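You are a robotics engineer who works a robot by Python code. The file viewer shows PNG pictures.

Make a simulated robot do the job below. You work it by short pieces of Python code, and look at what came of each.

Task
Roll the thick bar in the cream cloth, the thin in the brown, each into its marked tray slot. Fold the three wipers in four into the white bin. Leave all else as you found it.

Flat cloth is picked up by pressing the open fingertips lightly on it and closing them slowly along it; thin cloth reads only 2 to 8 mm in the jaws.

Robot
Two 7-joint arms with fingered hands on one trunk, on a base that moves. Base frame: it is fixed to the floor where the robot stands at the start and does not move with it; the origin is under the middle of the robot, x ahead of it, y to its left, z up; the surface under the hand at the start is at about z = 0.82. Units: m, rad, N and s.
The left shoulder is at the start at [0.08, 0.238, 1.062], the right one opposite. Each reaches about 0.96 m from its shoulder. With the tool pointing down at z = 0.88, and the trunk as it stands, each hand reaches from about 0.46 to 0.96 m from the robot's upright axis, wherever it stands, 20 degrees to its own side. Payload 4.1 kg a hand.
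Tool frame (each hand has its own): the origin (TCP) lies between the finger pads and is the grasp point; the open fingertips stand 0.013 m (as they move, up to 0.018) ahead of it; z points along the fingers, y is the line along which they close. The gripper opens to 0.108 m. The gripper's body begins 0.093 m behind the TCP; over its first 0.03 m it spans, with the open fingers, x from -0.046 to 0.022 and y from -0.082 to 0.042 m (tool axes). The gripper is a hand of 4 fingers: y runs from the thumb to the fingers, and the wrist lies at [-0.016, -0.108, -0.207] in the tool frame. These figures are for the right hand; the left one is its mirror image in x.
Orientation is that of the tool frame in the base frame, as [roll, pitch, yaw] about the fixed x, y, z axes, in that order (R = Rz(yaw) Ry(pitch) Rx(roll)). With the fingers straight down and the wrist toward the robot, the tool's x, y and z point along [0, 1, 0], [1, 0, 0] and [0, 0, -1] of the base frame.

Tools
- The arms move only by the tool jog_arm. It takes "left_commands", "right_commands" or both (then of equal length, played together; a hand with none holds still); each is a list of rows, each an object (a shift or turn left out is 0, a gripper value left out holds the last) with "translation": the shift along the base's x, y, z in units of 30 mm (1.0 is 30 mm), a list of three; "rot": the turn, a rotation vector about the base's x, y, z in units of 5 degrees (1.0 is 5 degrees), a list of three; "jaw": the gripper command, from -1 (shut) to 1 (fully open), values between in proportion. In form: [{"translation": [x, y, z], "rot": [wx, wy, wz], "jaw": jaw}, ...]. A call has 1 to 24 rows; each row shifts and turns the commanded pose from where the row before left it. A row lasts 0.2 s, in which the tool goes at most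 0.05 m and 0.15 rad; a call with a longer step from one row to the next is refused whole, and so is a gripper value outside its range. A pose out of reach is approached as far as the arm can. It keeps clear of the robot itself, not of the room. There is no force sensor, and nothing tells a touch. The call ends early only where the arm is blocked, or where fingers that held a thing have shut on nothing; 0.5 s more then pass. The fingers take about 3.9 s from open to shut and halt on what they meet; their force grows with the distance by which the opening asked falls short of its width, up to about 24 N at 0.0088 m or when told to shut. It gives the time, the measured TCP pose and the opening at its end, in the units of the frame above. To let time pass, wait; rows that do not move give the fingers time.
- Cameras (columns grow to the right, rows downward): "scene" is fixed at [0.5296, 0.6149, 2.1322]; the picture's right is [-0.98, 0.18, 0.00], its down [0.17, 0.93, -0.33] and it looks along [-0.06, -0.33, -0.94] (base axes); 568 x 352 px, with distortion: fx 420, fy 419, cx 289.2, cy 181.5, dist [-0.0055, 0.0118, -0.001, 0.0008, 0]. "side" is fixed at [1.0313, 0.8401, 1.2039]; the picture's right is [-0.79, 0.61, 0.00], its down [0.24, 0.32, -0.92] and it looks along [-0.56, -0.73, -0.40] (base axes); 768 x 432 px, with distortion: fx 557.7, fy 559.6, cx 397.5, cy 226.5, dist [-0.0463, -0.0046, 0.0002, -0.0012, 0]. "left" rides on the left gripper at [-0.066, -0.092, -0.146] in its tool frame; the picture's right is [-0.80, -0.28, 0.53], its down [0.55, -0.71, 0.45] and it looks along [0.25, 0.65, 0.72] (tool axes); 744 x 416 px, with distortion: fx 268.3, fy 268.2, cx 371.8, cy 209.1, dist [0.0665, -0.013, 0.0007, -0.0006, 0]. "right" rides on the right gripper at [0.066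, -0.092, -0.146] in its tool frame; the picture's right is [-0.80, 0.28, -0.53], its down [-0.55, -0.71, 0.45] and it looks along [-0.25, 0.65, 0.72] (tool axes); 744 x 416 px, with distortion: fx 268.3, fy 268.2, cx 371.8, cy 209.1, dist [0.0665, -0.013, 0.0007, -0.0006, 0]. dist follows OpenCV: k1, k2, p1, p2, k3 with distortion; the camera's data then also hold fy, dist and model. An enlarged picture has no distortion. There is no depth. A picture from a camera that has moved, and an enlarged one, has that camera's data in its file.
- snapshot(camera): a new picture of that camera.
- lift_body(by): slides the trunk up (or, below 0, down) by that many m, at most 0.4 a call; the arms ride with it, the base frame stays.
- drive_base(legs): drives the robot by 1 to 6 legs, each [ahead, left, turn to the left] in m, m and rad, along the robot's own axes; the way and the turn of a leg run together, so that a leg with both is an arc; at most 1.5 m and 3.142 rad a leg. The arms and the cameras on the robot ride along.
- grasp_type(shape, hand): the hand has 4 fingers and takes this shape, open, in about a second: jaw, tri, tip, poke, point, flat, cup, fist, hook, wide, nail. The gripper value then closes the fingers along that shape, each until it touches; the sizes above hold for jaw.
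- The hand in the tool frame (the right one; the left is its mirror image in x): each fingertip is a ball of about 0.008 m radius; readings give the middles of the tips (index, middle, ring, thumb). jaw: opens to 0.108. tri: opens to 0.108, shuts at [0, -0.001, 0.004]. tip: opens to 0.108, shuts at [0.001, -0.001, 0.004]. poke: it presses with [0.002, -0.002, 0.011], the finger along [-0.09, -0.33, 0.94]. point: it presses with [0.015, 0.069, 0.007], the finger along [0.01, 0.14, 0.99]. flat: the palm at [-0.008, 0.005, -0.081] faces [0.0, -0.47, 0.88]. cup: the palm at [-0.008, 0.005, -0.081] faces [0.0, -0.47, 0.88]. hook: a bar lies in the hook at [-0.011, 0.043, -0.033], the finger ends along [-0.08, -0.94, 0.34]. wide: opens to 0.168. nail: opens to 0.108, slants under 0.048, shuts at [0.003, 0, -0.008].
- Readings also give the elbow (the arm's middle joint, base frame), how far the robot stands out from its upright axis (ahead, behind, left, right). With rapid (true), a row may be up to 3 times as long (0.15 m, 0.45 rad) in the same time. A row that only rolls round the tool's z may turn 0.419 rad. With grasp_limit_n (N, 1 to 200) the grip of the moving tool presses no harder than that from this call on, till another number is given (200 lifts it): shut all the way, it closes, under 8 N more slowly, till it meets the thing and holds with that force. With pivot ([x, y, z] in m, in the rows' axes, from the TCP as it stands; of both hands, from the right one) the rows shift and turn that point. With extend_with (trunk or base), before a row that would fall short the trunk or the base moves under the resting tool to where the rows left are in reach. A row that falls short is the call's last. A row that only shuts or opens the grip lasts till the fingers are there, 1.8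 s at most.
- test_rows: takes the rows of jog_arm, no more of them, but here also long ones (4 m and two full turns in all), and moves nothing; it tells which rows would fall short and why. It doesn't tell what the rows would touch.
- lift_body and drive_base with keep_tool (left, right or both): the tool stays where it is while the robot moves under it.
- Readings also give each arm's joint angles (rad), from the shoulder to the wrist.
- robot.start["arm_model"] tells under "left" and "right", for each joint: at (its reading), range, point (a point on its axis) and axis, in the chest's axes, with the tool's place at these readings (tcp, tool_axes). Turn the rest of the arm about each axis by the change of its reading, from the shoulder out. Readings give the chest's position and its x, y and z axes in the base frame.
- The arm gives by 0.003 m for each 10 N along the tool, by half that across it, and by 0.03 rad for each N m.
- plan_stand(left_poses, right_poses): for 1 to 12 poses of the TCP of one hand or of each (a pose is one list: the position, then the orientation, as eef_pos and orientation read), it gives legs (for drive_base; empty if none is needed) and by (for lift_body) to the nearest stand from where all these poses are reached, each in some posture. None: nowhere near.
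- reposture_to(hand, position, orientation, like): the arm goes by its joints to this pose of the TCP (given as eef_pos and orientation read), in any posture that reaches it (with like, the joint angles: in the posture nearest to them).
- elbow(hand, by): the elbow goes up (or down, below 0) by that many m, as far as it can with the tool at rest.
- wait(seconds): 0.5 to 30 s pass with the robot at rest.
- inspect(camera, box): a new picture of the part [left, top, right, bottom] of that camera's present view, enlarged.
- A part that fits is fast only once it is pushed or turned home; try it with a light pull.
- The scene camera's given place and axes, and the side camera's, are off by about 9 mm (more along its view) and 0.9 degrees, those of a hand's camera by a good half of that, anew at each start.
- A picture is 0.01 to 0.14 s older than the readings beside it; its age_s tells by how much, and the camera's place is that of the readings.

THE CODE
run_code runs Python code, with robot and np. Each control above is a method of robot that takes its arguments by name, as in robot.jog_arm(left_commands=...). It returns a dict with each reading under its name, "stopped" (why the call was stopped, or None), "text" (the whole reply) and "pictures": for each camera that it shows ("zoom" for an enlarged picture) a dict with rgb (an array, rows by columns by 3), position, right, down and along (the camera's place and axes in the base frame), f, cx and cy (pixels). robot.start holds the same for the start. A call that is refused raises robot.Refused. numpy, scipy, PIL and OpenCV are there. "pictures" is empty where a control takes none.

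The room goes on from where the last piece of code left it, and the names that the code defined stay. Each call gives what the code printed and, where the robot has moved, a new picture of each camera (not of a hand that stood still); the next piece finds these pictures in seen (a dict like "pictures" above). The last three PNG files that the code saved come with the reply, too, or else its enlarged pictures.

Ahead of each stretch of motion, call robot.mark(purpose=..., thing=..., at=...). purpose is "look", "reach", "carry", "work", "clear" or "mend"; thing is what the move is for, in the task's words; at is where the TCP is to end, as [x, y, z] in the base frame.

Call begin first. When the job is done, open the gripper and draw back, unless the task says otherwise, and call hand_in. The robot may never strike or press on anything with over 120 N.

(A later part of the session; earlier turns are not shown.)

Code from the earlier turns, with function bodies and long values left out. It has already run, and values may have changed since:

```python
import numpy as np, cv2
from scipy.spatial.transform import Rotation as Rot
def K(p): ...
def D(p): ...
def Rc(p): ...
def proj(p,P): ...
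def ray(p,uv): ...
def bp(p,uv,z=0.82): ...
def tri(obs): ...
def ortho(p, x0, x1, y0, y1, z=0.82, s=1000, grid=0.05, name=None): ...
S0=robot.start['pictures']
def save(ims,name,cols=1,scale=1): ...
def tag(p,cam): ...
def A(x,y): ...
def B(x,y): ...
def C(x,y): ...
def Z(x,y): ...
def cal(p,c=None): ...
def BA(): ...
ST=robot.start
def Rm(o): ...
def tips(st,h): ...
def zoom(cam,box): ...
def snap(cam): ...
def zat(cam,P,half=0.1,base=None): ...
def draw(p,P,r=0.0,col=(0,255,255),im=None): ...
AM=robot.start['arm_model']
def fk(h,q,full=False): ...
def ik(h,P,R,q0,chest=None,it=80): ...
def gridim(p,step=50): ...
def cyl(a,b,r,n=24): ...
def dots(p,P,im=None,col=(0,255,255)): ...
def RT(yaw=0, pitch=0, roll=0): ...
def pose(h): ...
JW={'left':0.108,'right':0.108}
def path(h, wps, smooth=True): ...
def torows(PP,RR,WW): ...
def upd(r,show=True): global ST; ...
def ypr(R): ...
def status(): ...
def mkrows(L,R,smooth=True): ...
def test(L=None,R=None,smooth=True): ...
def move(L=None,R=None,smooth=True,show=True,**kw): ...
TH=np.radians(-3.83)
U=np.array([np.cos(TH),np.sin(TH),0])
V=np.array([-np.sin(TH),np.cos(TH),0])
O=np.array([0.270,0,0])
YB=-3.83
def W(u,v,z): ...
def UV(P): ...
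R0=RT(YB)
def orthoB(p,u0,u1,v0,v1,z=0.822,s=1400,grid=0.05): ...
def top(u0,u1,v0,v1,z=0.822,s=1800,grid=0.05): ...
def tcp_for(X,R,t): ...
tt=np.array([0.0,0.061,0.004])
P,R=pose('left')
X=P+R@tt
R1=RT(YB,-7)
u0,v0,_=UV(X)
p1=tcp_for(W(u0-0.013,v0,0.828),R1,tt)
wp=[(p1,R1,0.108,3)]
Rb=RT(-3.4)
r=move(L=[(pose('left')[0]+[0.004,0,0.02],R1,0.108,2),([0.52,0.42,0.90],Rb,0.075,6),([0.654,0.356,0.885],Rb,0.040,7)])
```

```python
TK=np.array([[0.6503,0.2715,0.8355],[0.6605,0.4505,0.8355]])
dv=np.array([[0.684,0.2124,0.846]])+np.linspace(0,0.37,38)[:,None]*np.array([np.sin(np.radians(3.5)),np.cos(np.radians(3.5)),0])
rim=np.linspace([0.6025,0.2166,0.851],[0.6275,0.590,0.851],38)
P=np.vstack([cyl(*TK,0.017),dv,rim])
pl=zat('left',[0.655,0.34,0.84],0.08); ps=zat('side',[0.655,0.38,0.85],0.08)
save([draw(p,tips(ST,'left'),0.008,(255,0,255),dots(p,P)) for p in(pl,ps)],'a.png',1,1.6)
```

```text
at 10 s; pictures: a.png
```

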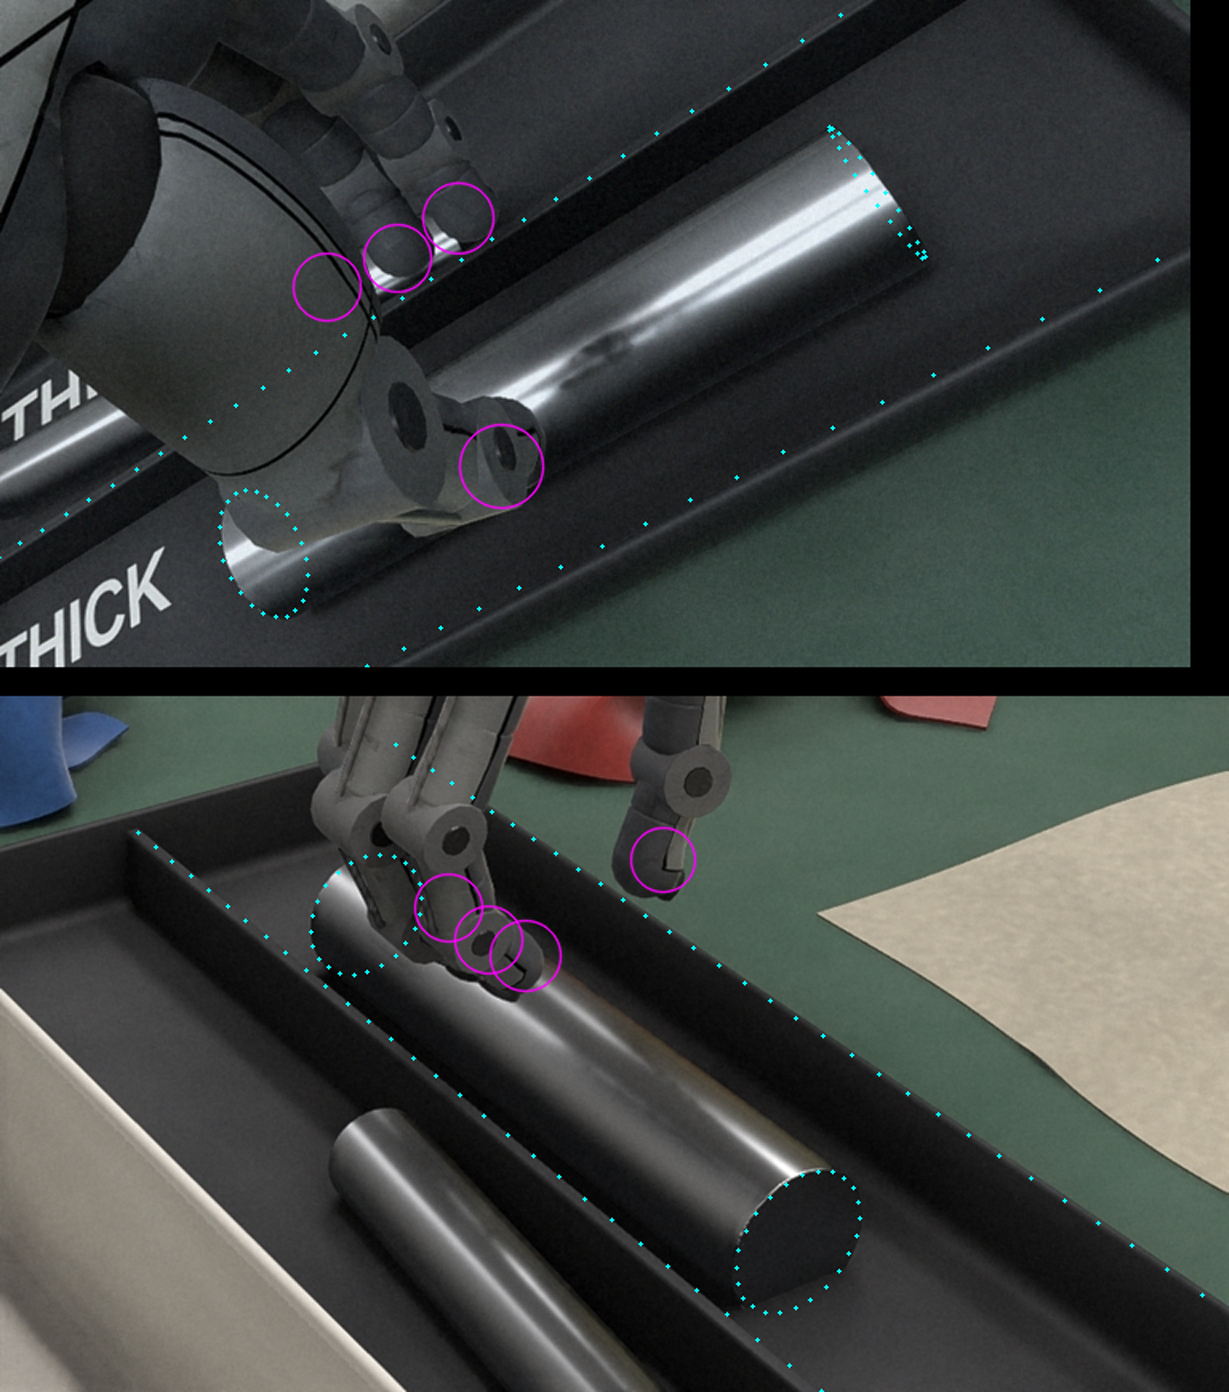

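```python
Rg=RT(-3.4,6)
robot.mark(purpose='reach',thing='thick bar',at=[0.6515,0.357,0.845])
r=move(L=[([0.6515,0.357,0.862],Rg,0.037,2),([0.6515,0.357,0.845],Rg,0.037,3)],show=False)
print(tips(ST,'left').round(4),ST['left_eef_pos'])
a1=zat('side',[0.655,0.38,0.85],0.06)
r=move(L=[(None,None,0.0,1)])
print(tips(ST,'left').round(4),ST['left_fingertips'])
save([a1,zat('side',[0.655,0.38,0.85],0.06),zat('left',[0.655,0.35,0.84],0.06)],'a.png',2)
```

```text
["left joints allow a turn about the tool's z of: [0.873, -0.524]"]
[[0.677  0.3477 0.8447]
 [0.6764 0.3661 0.8449]
 [0.6789 0.3824 0.8482]
 [0.6247 0.3612 0.8398]] [0.6508, 0.3571, 0.8456]
["left joints allow a turn about the tool's z of: [0.873, -0.524]"]
left [0.6511 0.3573 0.8456] ypr [-3.8  5.9  0.2] w 0.0262 q [-1.15  2.45  0.65  1.94  0.57 -0.4   1.74]
right [ 0.6719 -0.0566  0.9954] ypr [-0.1 -0.1 -0.1] w 0.1078 q [ 1.64  0.82 -1.13  1.56 -1.94  1.48 -2.06]
t 12.6 base [0.0026, 0.0022, -0.001] chest [0.0043, 0.001, 1.0594]
[[0.6718 0.3475 0.8434]
 [0.6738 0.3654 0.8437]
 [0.6718 0.3829 0.8472]
 [0.6289 0.3599 0.8399]] [[-0.0084, 0.021, 0.0043], [0.0096, 0.0218, 0.0042], [0.0269, 0.019, 0.0004], [0.0011, -0.0228, 0.0034]]
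at 13 s; pictures: scene, left, side, a.png
```

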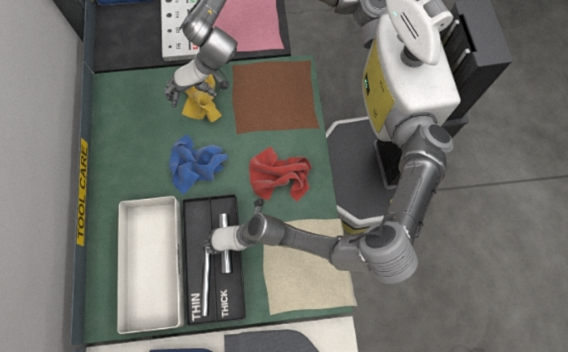

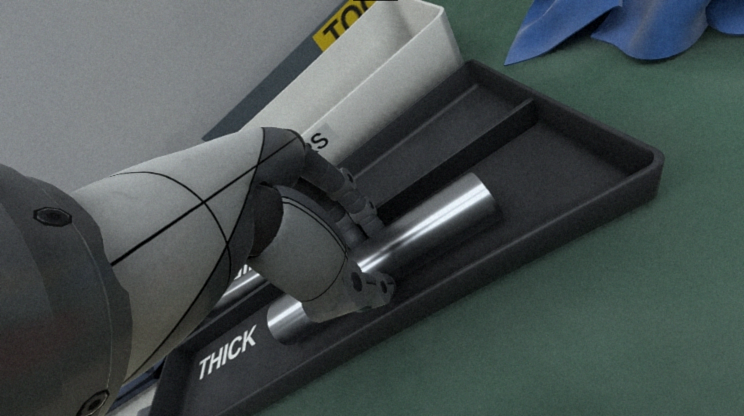

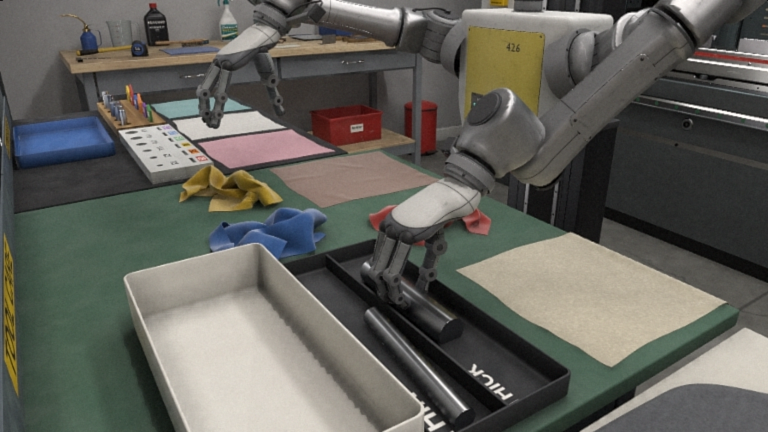

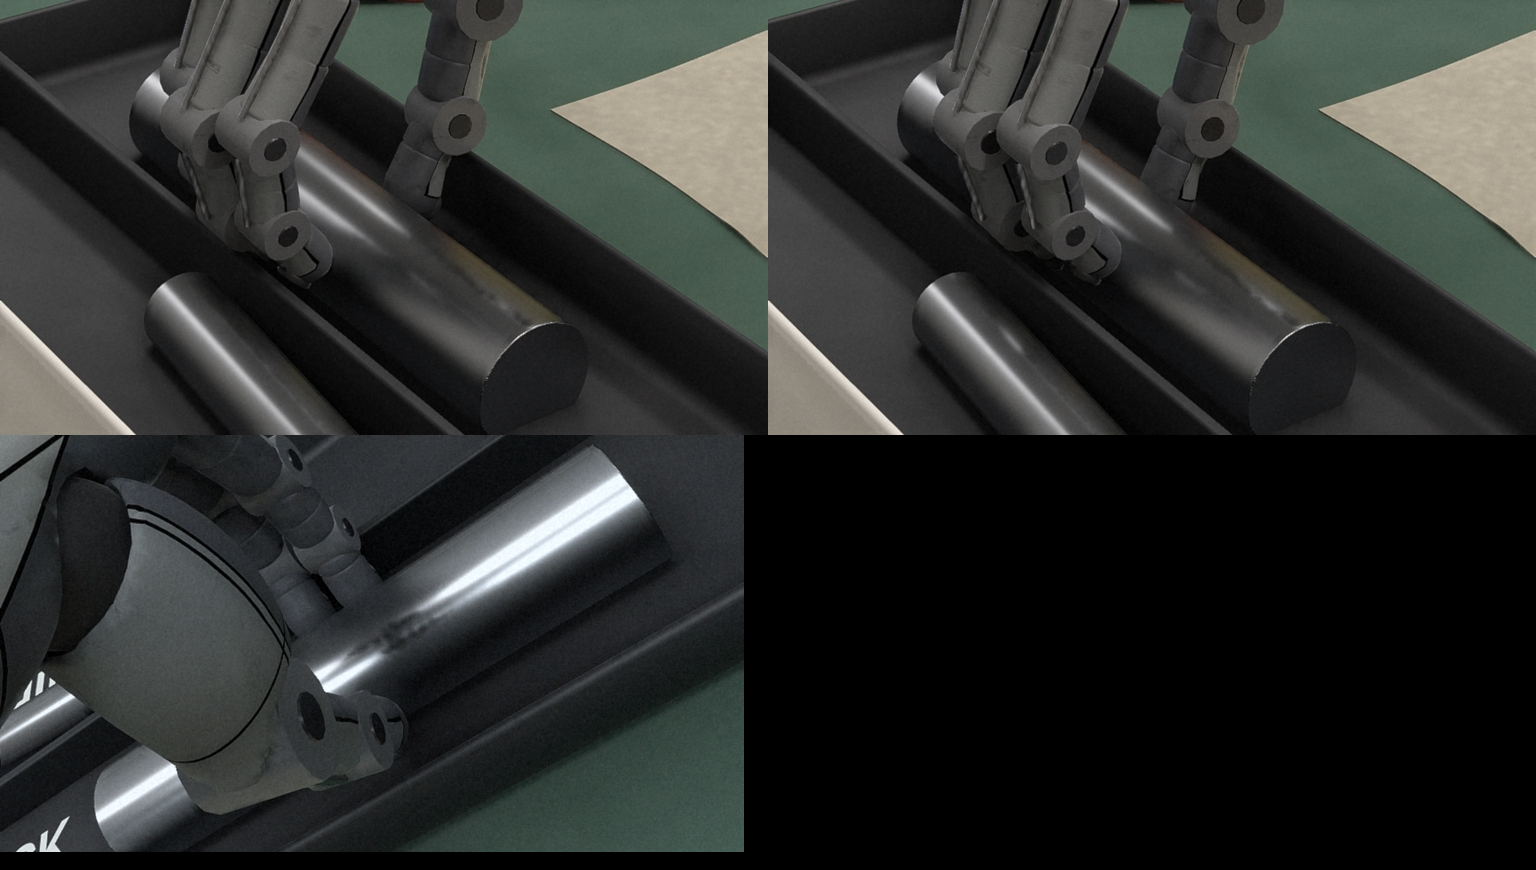

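```python
robot.mark(purpose='carry',thing='thick bar',at=W(0.085,0.471,0.845).tolist())
r=move(L=[([0.6511,0.3573,0.853],None,0.0,2),([0.6511,0.3573,0.885],None,0.0,4)])
print(tips(ST,'left').round(4),ST['left_fingertips'])
save([zat('side',[0.655,0.38,0.87],0.07),zat('left',[0.655,0.35,0.87],0.06)],'a.png',2)
```

```text
STOPPED stopped in row 6 (left hand): the held thing left the tool; the commanded pose is now the measured one
["left joints allow a turn about the tool's z of: [1.047, -0.698]", 'stopped in row 6 (left hand): the held thing left the tool; the commanded pose is now the measured one']
left [0.6511 0.3568 0.8822] ypr [-3.7  5.9  0.1] w 0.0029 q [-0.99  2.45  0.56  1.97  0.72 -0.38  1.65]
right [ 0.6721 -0.0569  0.9953] ypr [-0.1 -0.1 -0.1] w 0.1078 q [ 1.64  0.82 -1.13  1.56 -1.94  1.48 -2.06]
t 14.2 base [0.0026, 0.0022, -0.001] chest [0.0045, 0.0008, 1.0594]
[[0.663  0.3478 0.8789]
 [0.6632 0.3659 0.8779]
 [0.6632 0.3833 0.8832]
 [0.6416 0.3563 0.8772]] [[-0.0082, 0.0121, 0.0045], [0.0099, 0.011, 0.0055], [0.0272, 0.0104, 0.0001], [-0.0011, -0.0099, 0.004]]
at 14 s; pictures: scene, left, side, a.png
```

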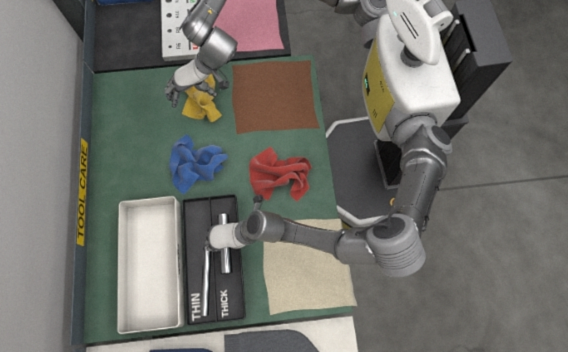

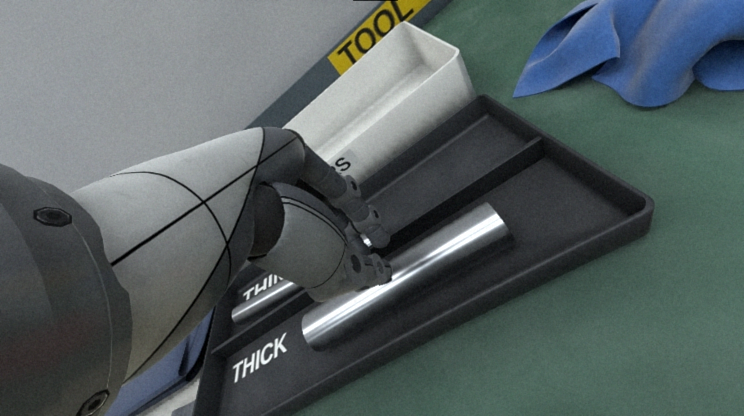

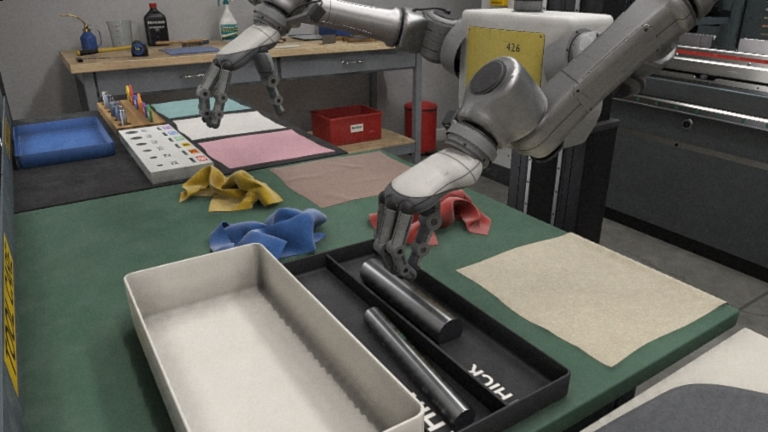

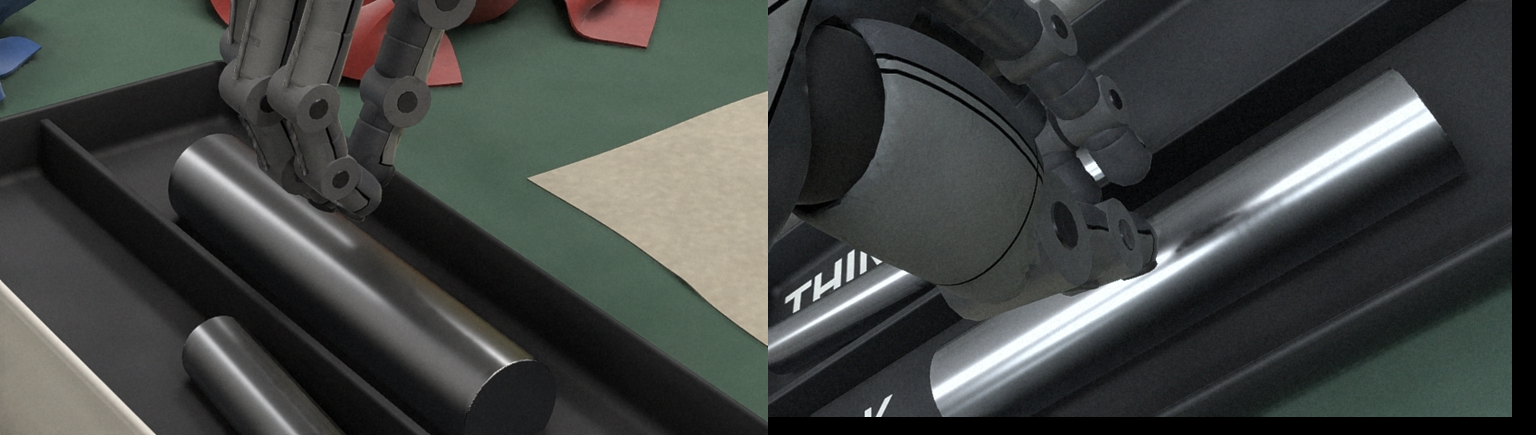

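```python
robot.mark(purpose='mend',thing='thick bar',at=[0.651,0.357,0.8395])
JW['left']=0.003
r=move(L=[([0.651,0.357,0.876],Rg,0.024,3),([0.651,0.357,0.858],Rg,0.039,4),([0.651,0.357,0.8395],Rg,0.039,4)])
print(tips(ST,'left').round(4),ST['left_fingertips'])
save([zat('side',[0.655,0.38,0.85],0.045),zat('left',[0.655,0.35,0.84],0.045)],'a.png',2)
```

```text
["left joints allow a turn about the tool's z of: [0.873, -0.524]"]
left [0.651  0.3566 0.8441] ypr [-3.7  6.5  0.3] w 0.0374 q [-1.15  2.45  0.64  1.93  0.52 -0.39  1.79]
right [ 0.6715 -0.057   0.9959] ypr [-0.1 -0.1  0. ] w 0.1078 q [ 1.64  0.82 -1.13  1.56 -1.94  1.48 -2.06]
t 16.9 base [0.0026, 0.0022, -0.001] chest [0.0033, 0.0006, 1.0601]
[[0.6777 0.3459 0.8424]
 [0.6754 0.3655 0.8447]
 [0.68   0.3832 0.8468]
 [0.6243 0.36   0.8388]] [[-0.009, 0.027, 0.0047], [0.0104, 0.0237, 0.0022], [0.0284, 0.0274, 0.0006], [0.0017, -0.0273, 0.0022]]
at 17 s; pictures: scene, left, side, a.png
```

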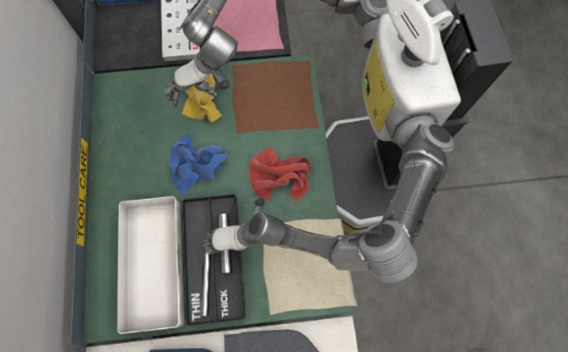

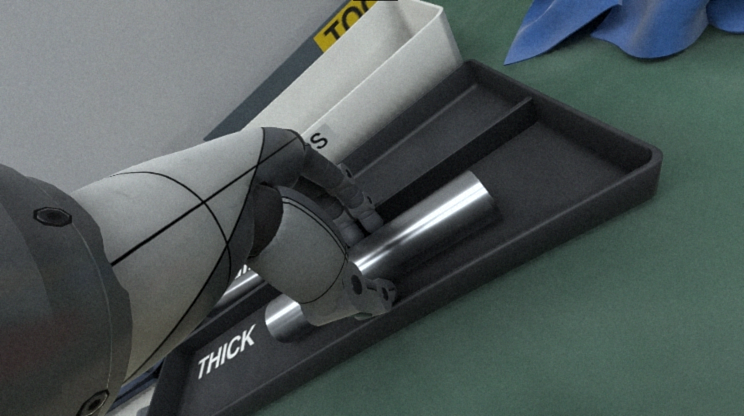

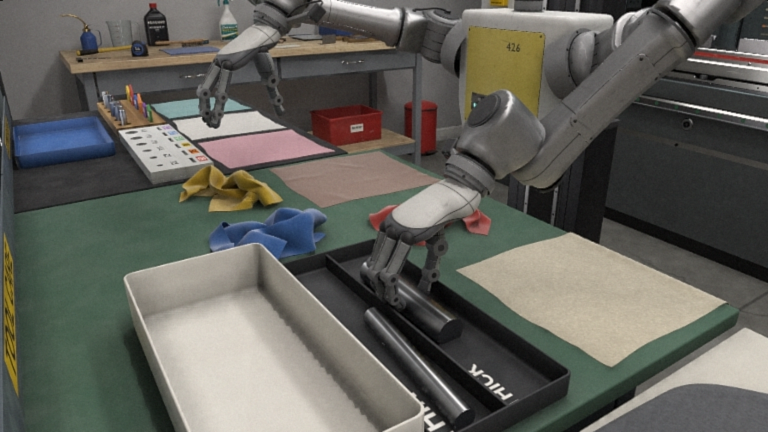

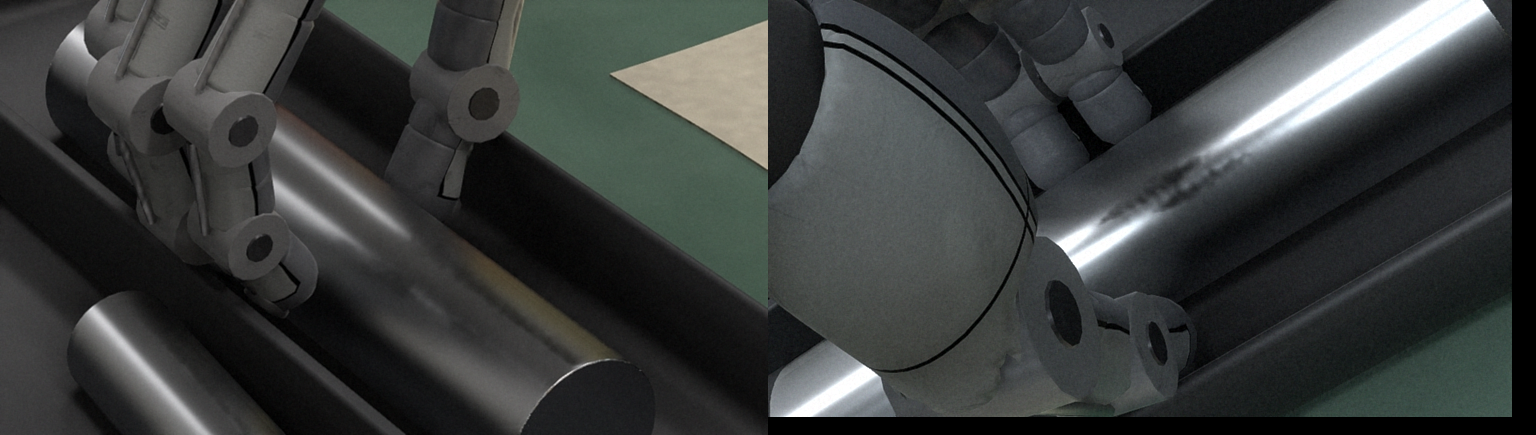

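```python
ps=zat('side',[0.655,0.38,0.85],0.045); pl=zat('left',[0.655,0.35,0.84],0.045)
def bpy(p,uv,y):
    p=cal(p); d=ray(p,uv)[0]; return (p['position']+d*(y-p['position'][1])/d[1]).round(4)
print('thumb IP side',bpy(ps,(484,103),0.369),'left',bpy(pl,(389,343),0.353))
print('ring DIP',bpy(ps,(259,249),0.390),'ring PIP',bpy(ps,(242,131),0.391),'index DIP',bpy(pl,(338,35),0.338))
print('thumb tip',bpy(ps,(420,185),0.360),'ring tip',bpy(ps,(290,280),0.383),'index tip',bpy(pl,(352,112),0.346))
for z in(0.844,0.846,0.848,0.85,0.852):
    print(z,'div side',UV(bp(cal(ps),[(130,212),(340,390)],z))[:,0],'div left',UV(bp(cal(pl),[(440,4)],z))[:,0],'rim side',UV(bp(cal(ps),[(580,182),(740,292)],z))[:,0],'rim left',UV(bp(cal(pl),[(500,335),(700,222)],z))[:,0])
print('bar',UV(TK),'tips',UV(tips(ST,'left')))
g=lambda p:(255*(p['rgb']/255.)**.55).astype(np.uint8)
pl2=zat('left',[0.63,0.35,0.84],0.06)
save([g(ps),g(pl2)],'a.png',1,1.8)
```

```text
thumb IP side [0.6185 0.369  0.8602] left [0.62   0.353  0.8488]
ring DIP [0.6953 0.39   0.8615] ring PIP [0.7003 0.391  0.8904] index DIP [0.6988 0.338  0.8484]
thumb tip [0.6284 0.36   0.8391] ring tip [0.6821 0.383  0.846 ] index tip [0.6851 0.346  0.8381]
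0.844 div side [0.3973 0.398 ] div left [0.3984] rim side [0.3087 0.309 ] rim left [0.3191 0.3192]
0.846 div side [0.399  0.3997] div left [0.3962] rim side [0.3109 0.3112] rim left [0.318  0.3181]
0.848 div side [0.4008 0.4014] div left [0.3939] rim side [0.3131 0.3135] rim left [0.3169 0.317 ]
0.85 div side [0.4025 0.4032] div left [0.3917] rim side [0.3154 0.3157] rim left [0.3159 0.3159]
0.852 div side [0.4042 0.4049] div left [0.3894] rim side [0.3176 0.3179] rim left [0.3148 0.3148]
bar [[0.3613 0.2963 0.8355]
 [0.3595 0.4756 0.8355]] tips [[0.3837 0.3723 0.8424]
 [0.3801 0.3917 0.8447]
 [0.3835 0.4097 0.8468]
 [0.3294 0.3829 0.8388]]
at 17 s; pictures: a.png
```

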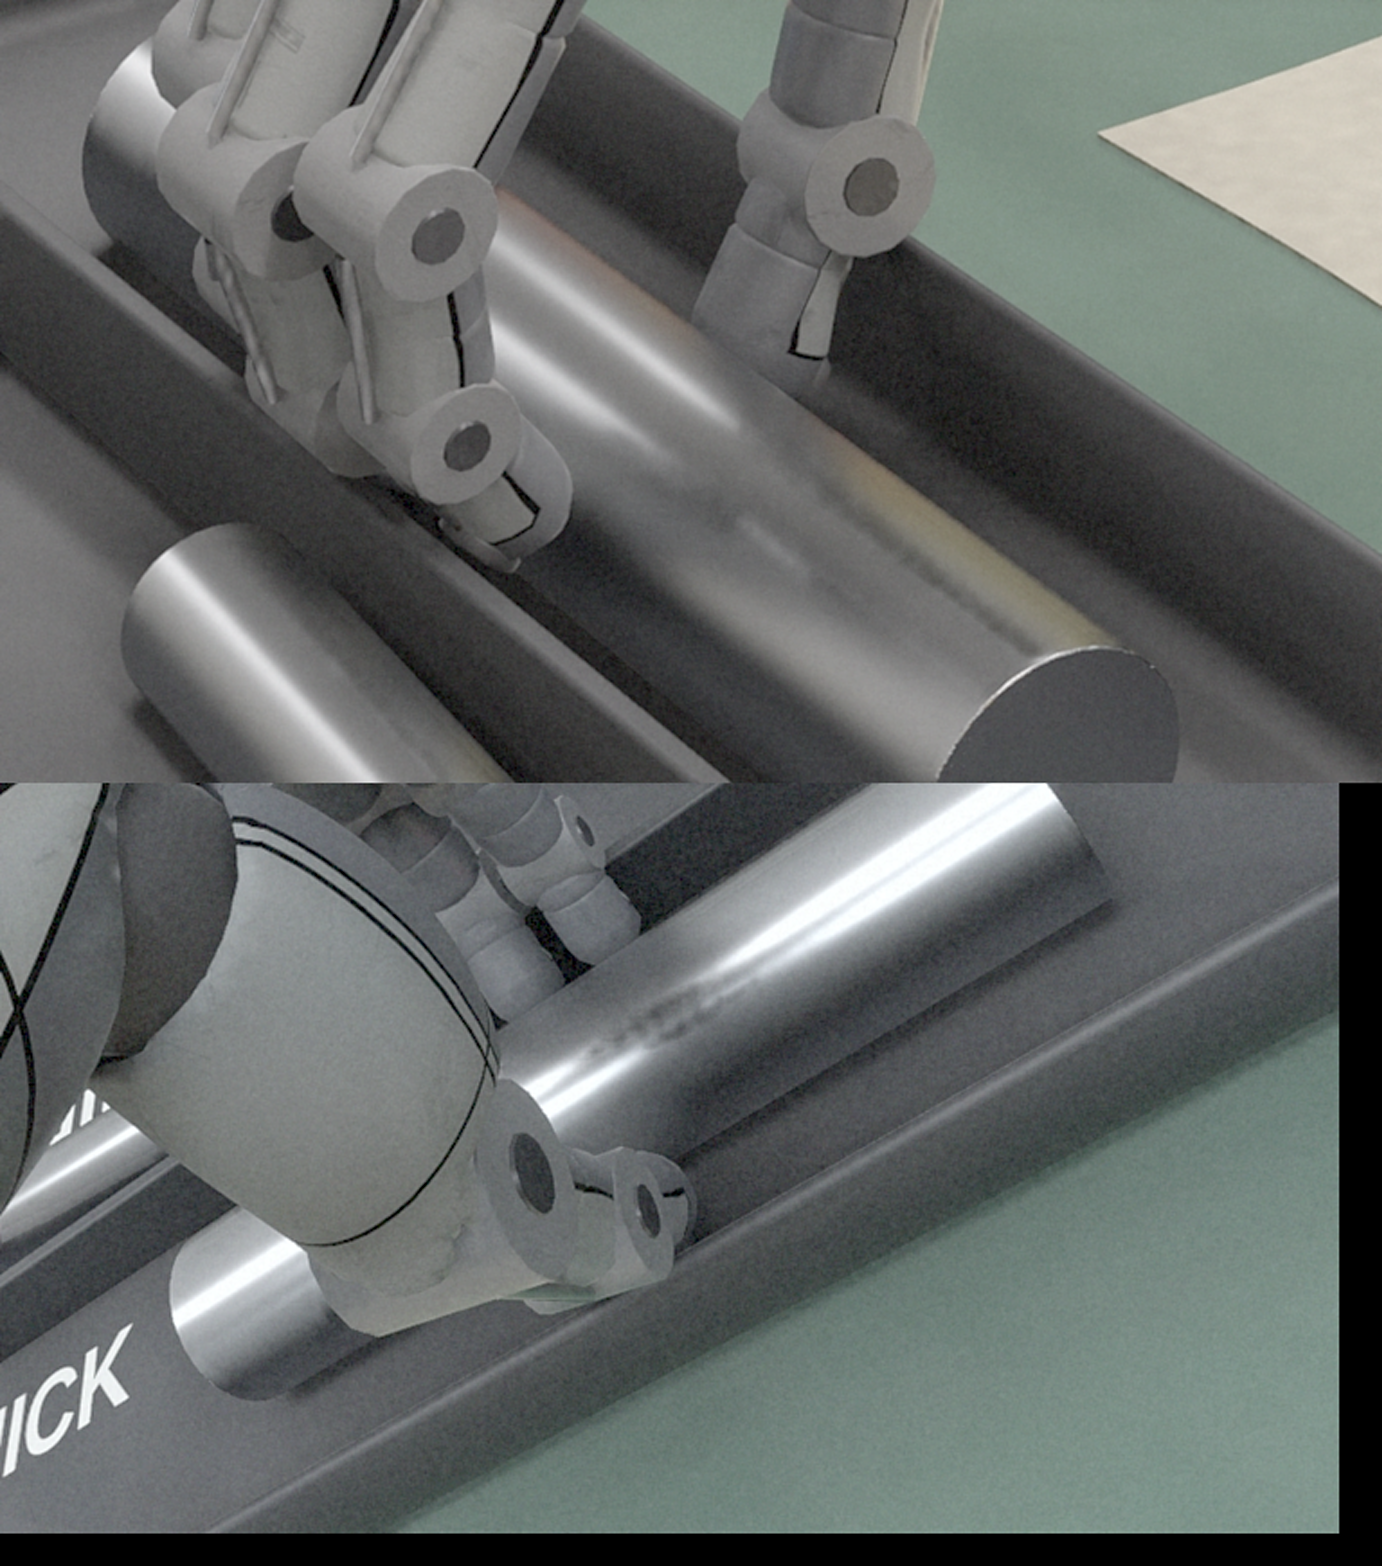

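```python
CMD={'left':(np.array([0.651,0.357,0.8395]),Rg),'right':None}
def meas(h): return np.array(ST[h+'_eef_pos'],float),Rm(ST[h+'_orientation'])
def pose(h): return CMD[h] if CMD[h] is not None else meas(h)
def sync(*hs):
    for h in hs or ('left','right'): CMD[h]=None
def status():
    for h in('left','right'):
        P,R=meas(h); e=(P-pose(h)[0])*1000
        print(h,'uv',UV(P),'ypr',ypr(R),'w',ST[h+'_gripper_width'],'err mm',e.round(1),'q',np.round(ST[h+'_joint angles'],2))
    print('t',ST['time'],'base',ST['robot x, y, heading'],'chest',ST['chest position'])
def move(L=None,R=None,smooth=True,show=True,**kw):
    rows,n=mkrows(L,R,smooth)
    for i in range(0,n,24):
        r=robot.jog_arm(**{h+'_commands':v[i:i+24] for h,v in rows.items()},**kw)
        for h in rows:
            P,Q=pose(h)
            for x in rows[h][i:i+24]:
                P=P+np.array(x['translation'])*.03; Q=Rot.from_rotvec(np.array(x['rot'])*np.radians(5)).as_matrix()@Q
            CMD[h]=(P,Q); JW[h]=(rows[h][i:i+24][-1]['jaw']+1)*.054
        upd(r,False)
        extra=[l for l in r['text'].split('\n') if 'joints allow' not in l and not any(l.startswith(s) for s in('time','left_','right_','trunk','robot x','stands','chest','at '))]
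        if extra: print(extra)
        if r.get('stopped') or any('out of reach' in l for l in extra):
            sync(*rows); break
    if show: status()
    return r
Rg2=RT(-3.6,9)
r=move(L=[([0.650,0.357,0.838],Rg2,0.031,3)])
print(UV(tips(ST,'left')))
r=move(L=[(None,None,0.0,1)])
print(UV(tips(ST,'left')),ST['left_fingertips'])
save([g(zat('side',[0.655,0.38,0.85],0.045)),g(zat('left',[0.645,0.35,0.84],0.05))],'a.png',2)
```

```text
left uv [0.3556 0.3812 0.843 ] ypr [-3.5  8.7  0.1] w 0.0334 err mm [ 0.3 -0.4  5. ] q [-1.13  2.46  0.57  1.92  0.32 -0.37  1.99]
right uv [ 0.4044 -0.0303  0.9955] ypr [-0.1 -0.1 -0.1] w 0.1078 err mm [0. 0. 0.] q [ 1.64  0.82 -1.13  1.56 -1.94  1.48 -2.06]
t 18.0 base [0.0026, 0.0022, -0.001] chest [0.0034, 0.0005, 1.0594]
[[0.3797 0.3735 0.8431]
 [0.3805 0.3913 0.8429]
 [0.3781 0.4088 0.8458]
 [0.3347 0.3823 0.8363]]
left uv [0.3554 0.3813 0.8428] ypr [-3.5  8.9  0.1] w 0.0312 err mm [ 0.1 -0.3  4.8] q [-1.13  2.46  0.58  1.92  0.31 -0.38  1.99]
right uv [ 0.4043 -0.0301  0.9957] ypr [-0.1 -0.1 -0.1] w 0.1078 err mm [0. 0. 0.] q [ 1.64  0.82 -1.13  1.56 -1.94  1.48 -2.06]
t 18.7 base [0.0026, 0.0022, -0.001] chest [0.0033, 0.0006, 1.0593]
[[0.3795 0.3735 0.843 ]
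 [0.3803 0.3913 0.8428]
 [0.3779 0.4089 0.8457]
 [0.3355 0.3825 0.837 ]] [[-0.0079, 0.0238, 0.0035], [0.0099, 0.0246, 0.0039], [0.0275, 0.0228, 0.0007], [0.0013, -0.0206, 0.0026]]
at 19 s; pictures: scene, left, side, a.png
```

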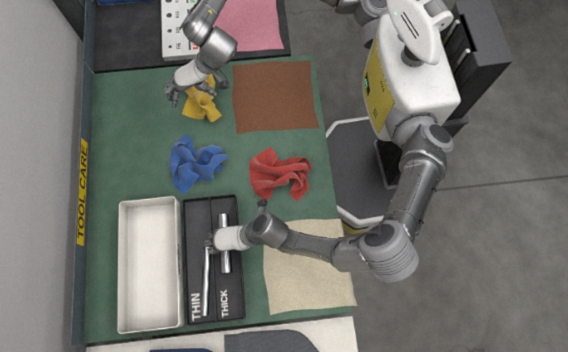

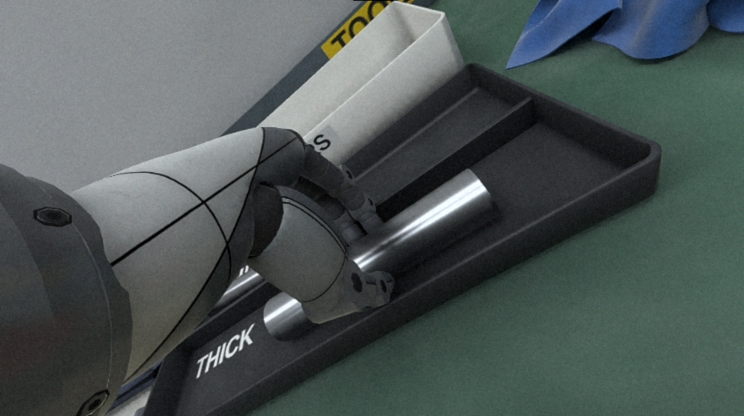

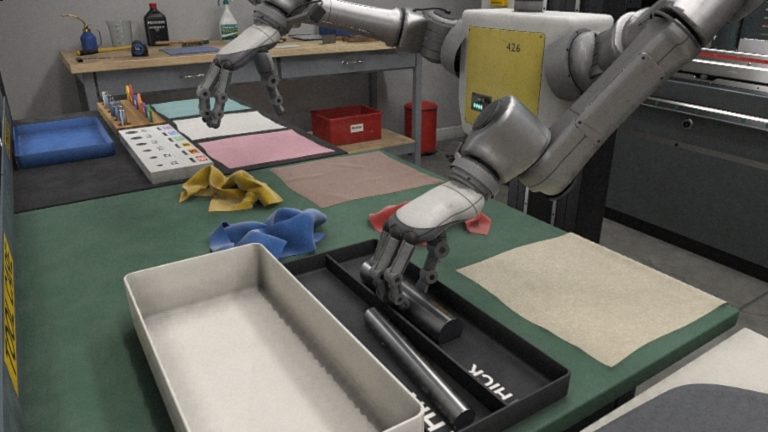

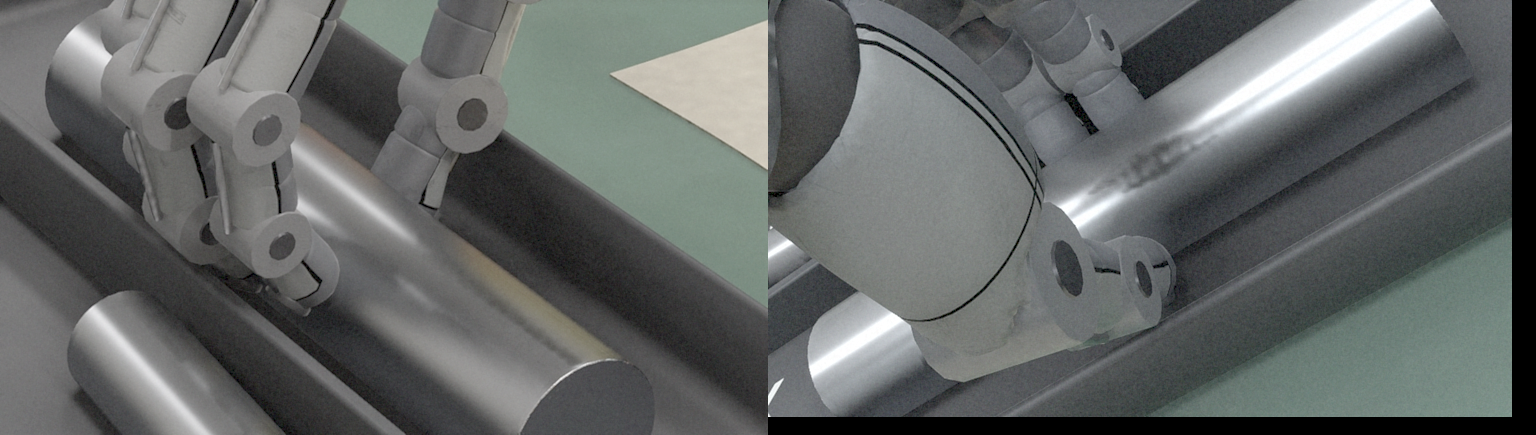

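```python
robot.mark(purpose='carry',thing='thick bar',at=W(0.085,0.471,0.845).tolist())
r=move(L=[([0.650,0.357,0.856],None,0.0,6)])
print(UV(tips(ST,'left')),ST['left_fingertips'])
save([g(zat('side',[0.655,0.38,0.85],0.06)),g(zat('left',[0.645,0.35,0.85],0.05))],'a.png',2)
```

```text
left uv [0.3549 0.3808 0.8608] ypr [-3.5  9.  -0.2] w 0.0176 err mm [-0.5 -0.8  4.8] q [-1.06  2.45  0.54  1.94  0.36 -0.36  1.96]
right uv [ 0.4044 -0.0301  0.9954] ypr [-0.1 -0.1 -0.1] w 0.1078 err mm [0. 0. 0.] q [ 1.64  0.82 -1.13  1.56 -1.94  1.48 -2.06]
t 20.4 base [0.0026, 0.0022, -0.001] chest [0.003, 0.0006, 1.0594]
[[0.3668 0.3729 0.8604]
 [0.369  0.3913 0.8596]
 [0.3737 0.4086 0.8637]
 [0.3535 0.3782 0.8625]] [[-0.0079, 0.0117, 0.0023], [0.0105, 0.0138, 0.0034], [0.0277, 0.0192, 0.0], [-0.0026, -0.0011, -0.0019]]
at 21 s; pictures: scene, left, side, a.png
```

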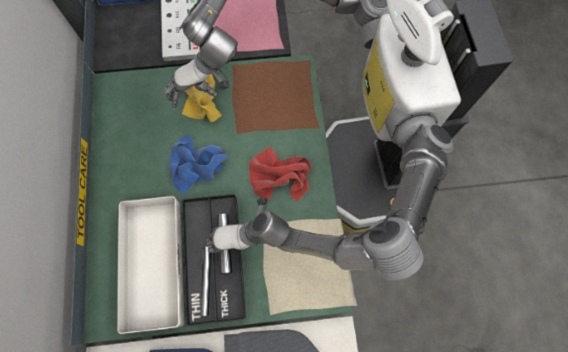

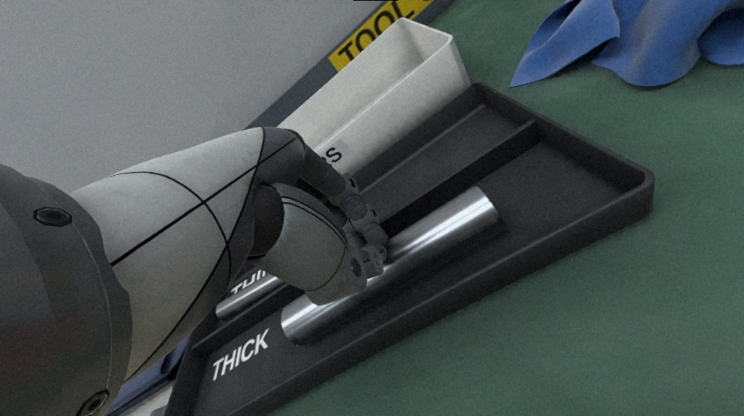

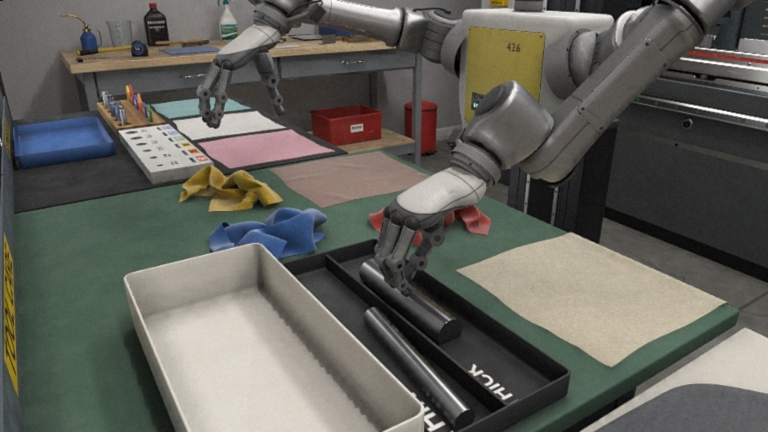

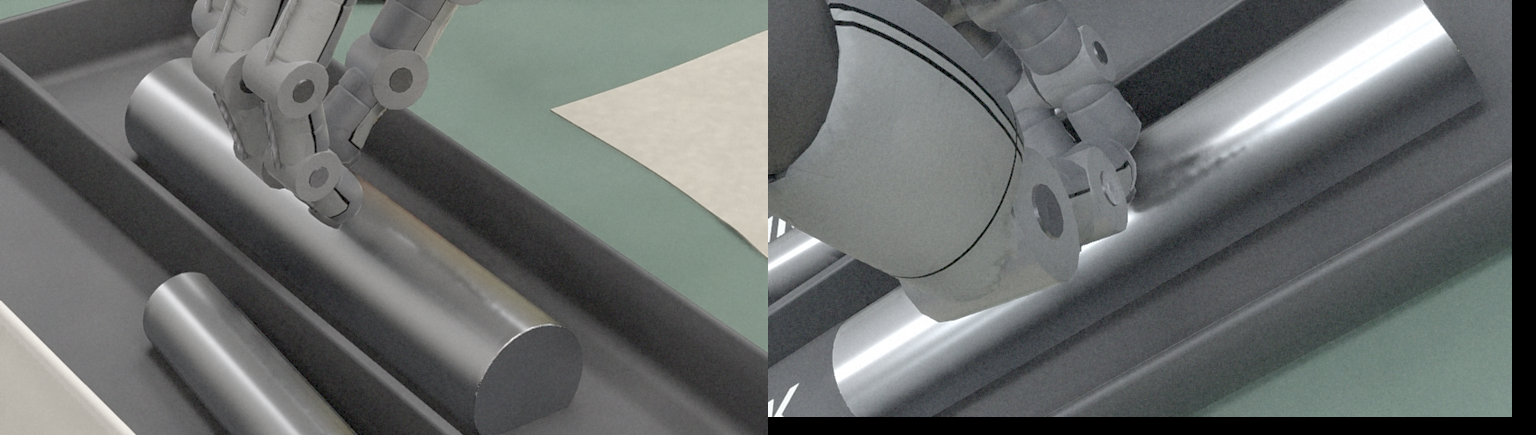

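```python
def chest_at(ub,vb,z=1.0594): return W(ub,vb,z)
RB=Rot.from_euler('z',TH).as_matrix()
def ikb(h,P,R,q0,ub,vb,z=1.0594):
    Pl=RB.T@(np.array(P)-chest_at(ub,vb,z)); q,e,pts=ik(h,Pl,RB.T@R,q0,chest=[0,0,0],it=150); return q,e,pts
def margin(h,q):
    rg=np.array(AM[h]['range']); return np.minimum(q-rg[:,0],rg[:,1]-q).min()
def keys(h):
    s=1 if h=='left' else -1
    return [('pick',W(0.357,0.386+s*0.072,0.84),RT(YB,5,-s*12)),('place',W(0.085,0.475+s*0.072,0.84),RT(YB,5,-s*12)),('pinch',W(-0.01,0.475+s*0.11,0.82),RT(YB,55)),
      ('flip',W(0.135,0.475+s*0.11,0.84),RT(YB,-10)),('grip',W(0.085,0.475,0.84),RT(YB,10)),('tuck',W(0.1,0.475,0.87),RT(YB,-45)),('flat0',W(0.0,0.475,0.79),RT(YB,28)),('flat1',W(0.25,0.475,0.79),RT(YB,28))]
print(RT(0,0,-12)[:,2])
for ub in(-0.50,-0.55):
  for h,q in(('left',[1.2,0.9,-0.7,1.3,1.2,-1.3,1.0]),('right',[1.2,0.9,-0.7,1.3,-1.94,1.3,-2.1])):
    print(ub,h)
    for n,P,R in keys(h):
        q,e,pts=ikb(h,P,R,q,ub,0.45); print('  ',n,q.round(2),'err %.3f'%e,'m %.2f'%margin(h,q),'elbow',pts[3].round(2))
```

```text
[ 0.         -0.20791169 -0.9781476 ]
-0.5 left
   pick [ 1.28  0.39 -1.04  1.11  0.75 -1.05  1.1 ] err 0.000 m 0.79 elbow [ 0.46  0.27 -0.07]
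   place [ 0.89  0.85 -0.97  2.3   0.54 -1.52  1.52] err 0.000 m 0.21 elbow [ 0.36  0.46 -0.13]
   pinch [ 0.49  0.82 -1.41  2.33 -1.01 -1.58  1.6 ] err 0.000 m 0.19 elbow [ 0.25  0.48 -0.24]
   flip [ 1.02  0.77 -0.87  2.    0.88 -1.69  1.21] err 0.000 m 0.32 elbow [ 0.4   0.43 -0.1 ]
   grip [ 1.03  0.58 -1.13  2.2   0.38 -1.81  1.51] err 0.000 m 0.20 elbow [ 0.41  0.36 -0.14]
   tuck [ 1.27  0.45 -0.84  1.5   1.44 -1.97  1.22] err 0.000 m 0.04 elbow [ 0.46  0.29 -0.06]
   flat0 [ 0.97  0.56 -1.6   2.35 -0.2  -1.96  1.77] err 0.000 m 0.05 elbow [ 0.4   0.36 -0.17]
   flat1 [ 1.15  0.59 -1.43  1.68  0.05 -1.27  1.7 ] err 0.000 m 0.74 elbow [ 0.43  0.35 -0.11]
-0.5 right
   pick [ 1.24  0.62 -0.82  0.89 -2.12  0.96 -2.6 ] err 0.000 m 0.40 elbow [ 0.44 -0.36 -0.05]
   place [ 1.12  0.8  -0.91  2.02 -2.38  1.46 -1.76] err 0.000 m 0.48 elbow [ 0.41 -0.43 -0.07]
   pinch [ 2.08 -0.33 -2.53  2.25 -2.28  1.97  0.31] err 0.002 m 0.04 elbow [0.36 0.03 0.08]
   flip [ 2.17  0.6  -2.45  1.6  -1.23  0.49 -1.99] err 0.000 m 0.12 elbow [ 0.4  -0.27  0.24]
   grip [ 2.43  0.15 -2.4   1.83 -2.    0.59 -0.71] err 0.000 m 0.16 elbow [ 0.34 -0.08  0.27]
   tuck [ 1.92  0.43 -2.13  1.05 -0.67  1.25 -2.51] err 0.000 m 0.43 elbow [ 0.45 -0.22  0.15]
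   flat0 [ 2.29 -0.08 -2.22  2.1  -2.28  1.34 -0.19] err 0.000 m 0.32 elbow [ 0.35 -0.01  0.19]
   flat1 [ 2.09  0.04 -2.5   1.41 -2.34  0.77 -0.58] err 0.000 m 0.06 elbow [ 0.41 -0.07  0.15]
-0.55 left
   pick [ 1.4   0.23 -1.04  0.66  0.9  -0.89  0.87] err 0.000 m 0.63 elbow [ 0.46  0.2  -0.04]
   place [ 0.92  0.81 -0.95  2.14  0.58 -1.44  1.44] err 0.000 m 0.37 elbow [ 0.37  0.45 -0.13]
   pinch [ 0.54  0.82 -1.33  2.23 -0.91 -1.49  1.64] err 0.000 m 0.28 elbow [ 0.26  0.48 -0.23]
   flip [ 1.11  0.75 -0.95  1.82  0.92 -1.57  1.15] err 0.000 m 0.44 elbow [ 0.41  0.42 -0.08]
   grip [ 1.09  0.6  -1.15  2.06  0.43 -1.67  1.49] err 0.000 m 0.34 elbow [ 0.42  0.36 -0.12]
   tuck [ 1.37  0.4  -0.92  1.23  1.43 -1.89  1.04] err 0.000 m 0.11 elbow [ 0.47  0.26 -0.03]
   flat0 [ 0.98  0.6  -1.51  2.24 -0.15 -1.81  1.73] err 0.000 m 0.20 elbow [ 0.4   0.37 -0.16]
   flat1 [ 1.17  0.53 -1.4   1.49  0.08 -1.14  1.65] err 0.000 m 0.87 elbow [ 0.44  0.33 -0.11]
-0.55 right
   pick [ 1.34  0.46 -0.76  0.46 -2.04  0.86 -2.88] err 0.000 m 0.12 elbow [ 0.46 -0.29 -0.03]
   place [ 1.15  0.78 -0.93  1.85 -2.35  1.36 -1.85] err 0.000 m 0.51 elbow [ 0.41 -0.42 -0.06]
   pinch [ 2.03 -0.13 -2.52  2.19 -2.49  1.96  0.1 ] err 0.000 m 0.04 elbow [ 0.4  -0.02  0.1 ]
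   flip [ 2.06  0.61 -2.37  1.41 -1.15  0.57 -2.17] err 0.000 m 0.20 elbow [ 0.42 -0.28  0.21]
   grip [ 2.38  0.13 -2.5   1.67 -1.89  0.47 -0.86] err 0.000 m 0.07 elbow [ 0.36 -0.08  0.26]
   tuck [ 1.84  0.32 -2.14  0.73 -0.64  1.39 -2.64] err 0.000 m 0.36 elbow [ 0.46 -0.19  0.1 ]
   flat0 [ 2.23  0.01 -2.26  2.   -2.34  1.27 -0.3 ] err 0.000 m 0.30 elbow [ 0.38 -0.04  0.19]
   flat1 [ 2.    0.07 -2.5   1.2  -2.28  0.67 -0.76] err 0.000 m 0.07 elbow [ 0.43 -0.09  0.13]
at 21 s; pictures: none, as the robot has not moved
```

```python
ub,vb=-0.51,0.45
def eul(R): return Rot.from_matrix(R).as_euler('xyz').tolist()
def base_now():
    x,y,th=ST['robot x, y, heading']; return np.array([x,y,0]),Rot.from_euler('z',th).as_matrix(),th
pre={}
for h,s in(('left',1),('right',-1)):
    P=W(0.345,0.386+s*0.085,0.96);R=RT(YB,5,-s*14)
    q,e,pts=ikb(h,P,R,[1.2,0.8,-0.8,1.2,0.9,-1.1,0.9],ub,vb); print(h,q.round(2),e,pts[3].round(2))
    b,Rn,th=base_now()
    pre[h]=(b+Rn@RB.T@(P-W(ub,vb,0)),Rn@RB.T@R,q); print(pre[h][0])
robot.mark(purpose='mend',thing='thick bar',at=W(0.357,0.458,0.84).tolist())
sync()
r=move(L=[([0.66,0.35,0.965],None,0.05,5)],show=False)
for h in('right','left'):
    P,R,q=pre[h]
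    r=upd(robot.reposture_to(hand=h,position=P.tolist(),orientation=eul(R),like=q.tolist()),False); sync()
    print(r['text'][-200:])
status()
```

```text
left [ 1.39  0.45 -0.91  1.16  0.86 -1.21  1.03] 0.0002905472489367254 [ 0.47  0.28 -0.02]
[0.85762057 0.02234499 0.96      ]
right [ 1.3   0.66 -0.83  1.28  0.95 -1.2   0.9 ] 2.2892745876635253e-05 [ 0.45 -0.37 -0.03]
[ 0.85745057 -0.14765493  0.96      ]
obot x, y, heading: [0.0026, 0.0022, -0.001]
stands out: [0.94, 0.29, 0.55, 0.45]
chest position: [0.0048, 0.0009, 1.0598]
chest axes: [[1.0, 0.0, -0.0046], [0.0, 1.0, -0.0008], [0.0046, 0.0008, 1.0]]
obot x, y, heading: [0.0026, 0.0022, -0.001]
stands out: [0.94, 0.29, 0.37, 0.45]
chest position: [0.006, -0.0005, 1.0593]
chest axes: [[1.0, 0.0, -0.0057], [0.0, 1.0, 0.0005], [0.0057, -0.0005, 1.0]]
left uv [0.5849 0.0612 0.9598] ypr [  0.1   5.  -13.9] w 0.0488 err mm [0. 0. 0.] q [ 1.4   0.48 -0.93  1.21  0.86 -1.23  1.07]
right uv [ 0.5976 -0.1084  0.9585] ypr [-0.2  5.1 14. ] w 0.108 err mm [0. 0. 0.] q [ 1.28  0.66 -0.79  1.31  0.92 -1.23  0.9 ]
t 32.1 base [0.0026, 0.0022, -0.001] chest [0.006, -0.0005, 1.0593]
at 32 s; pictures: scene, right, left, side
```

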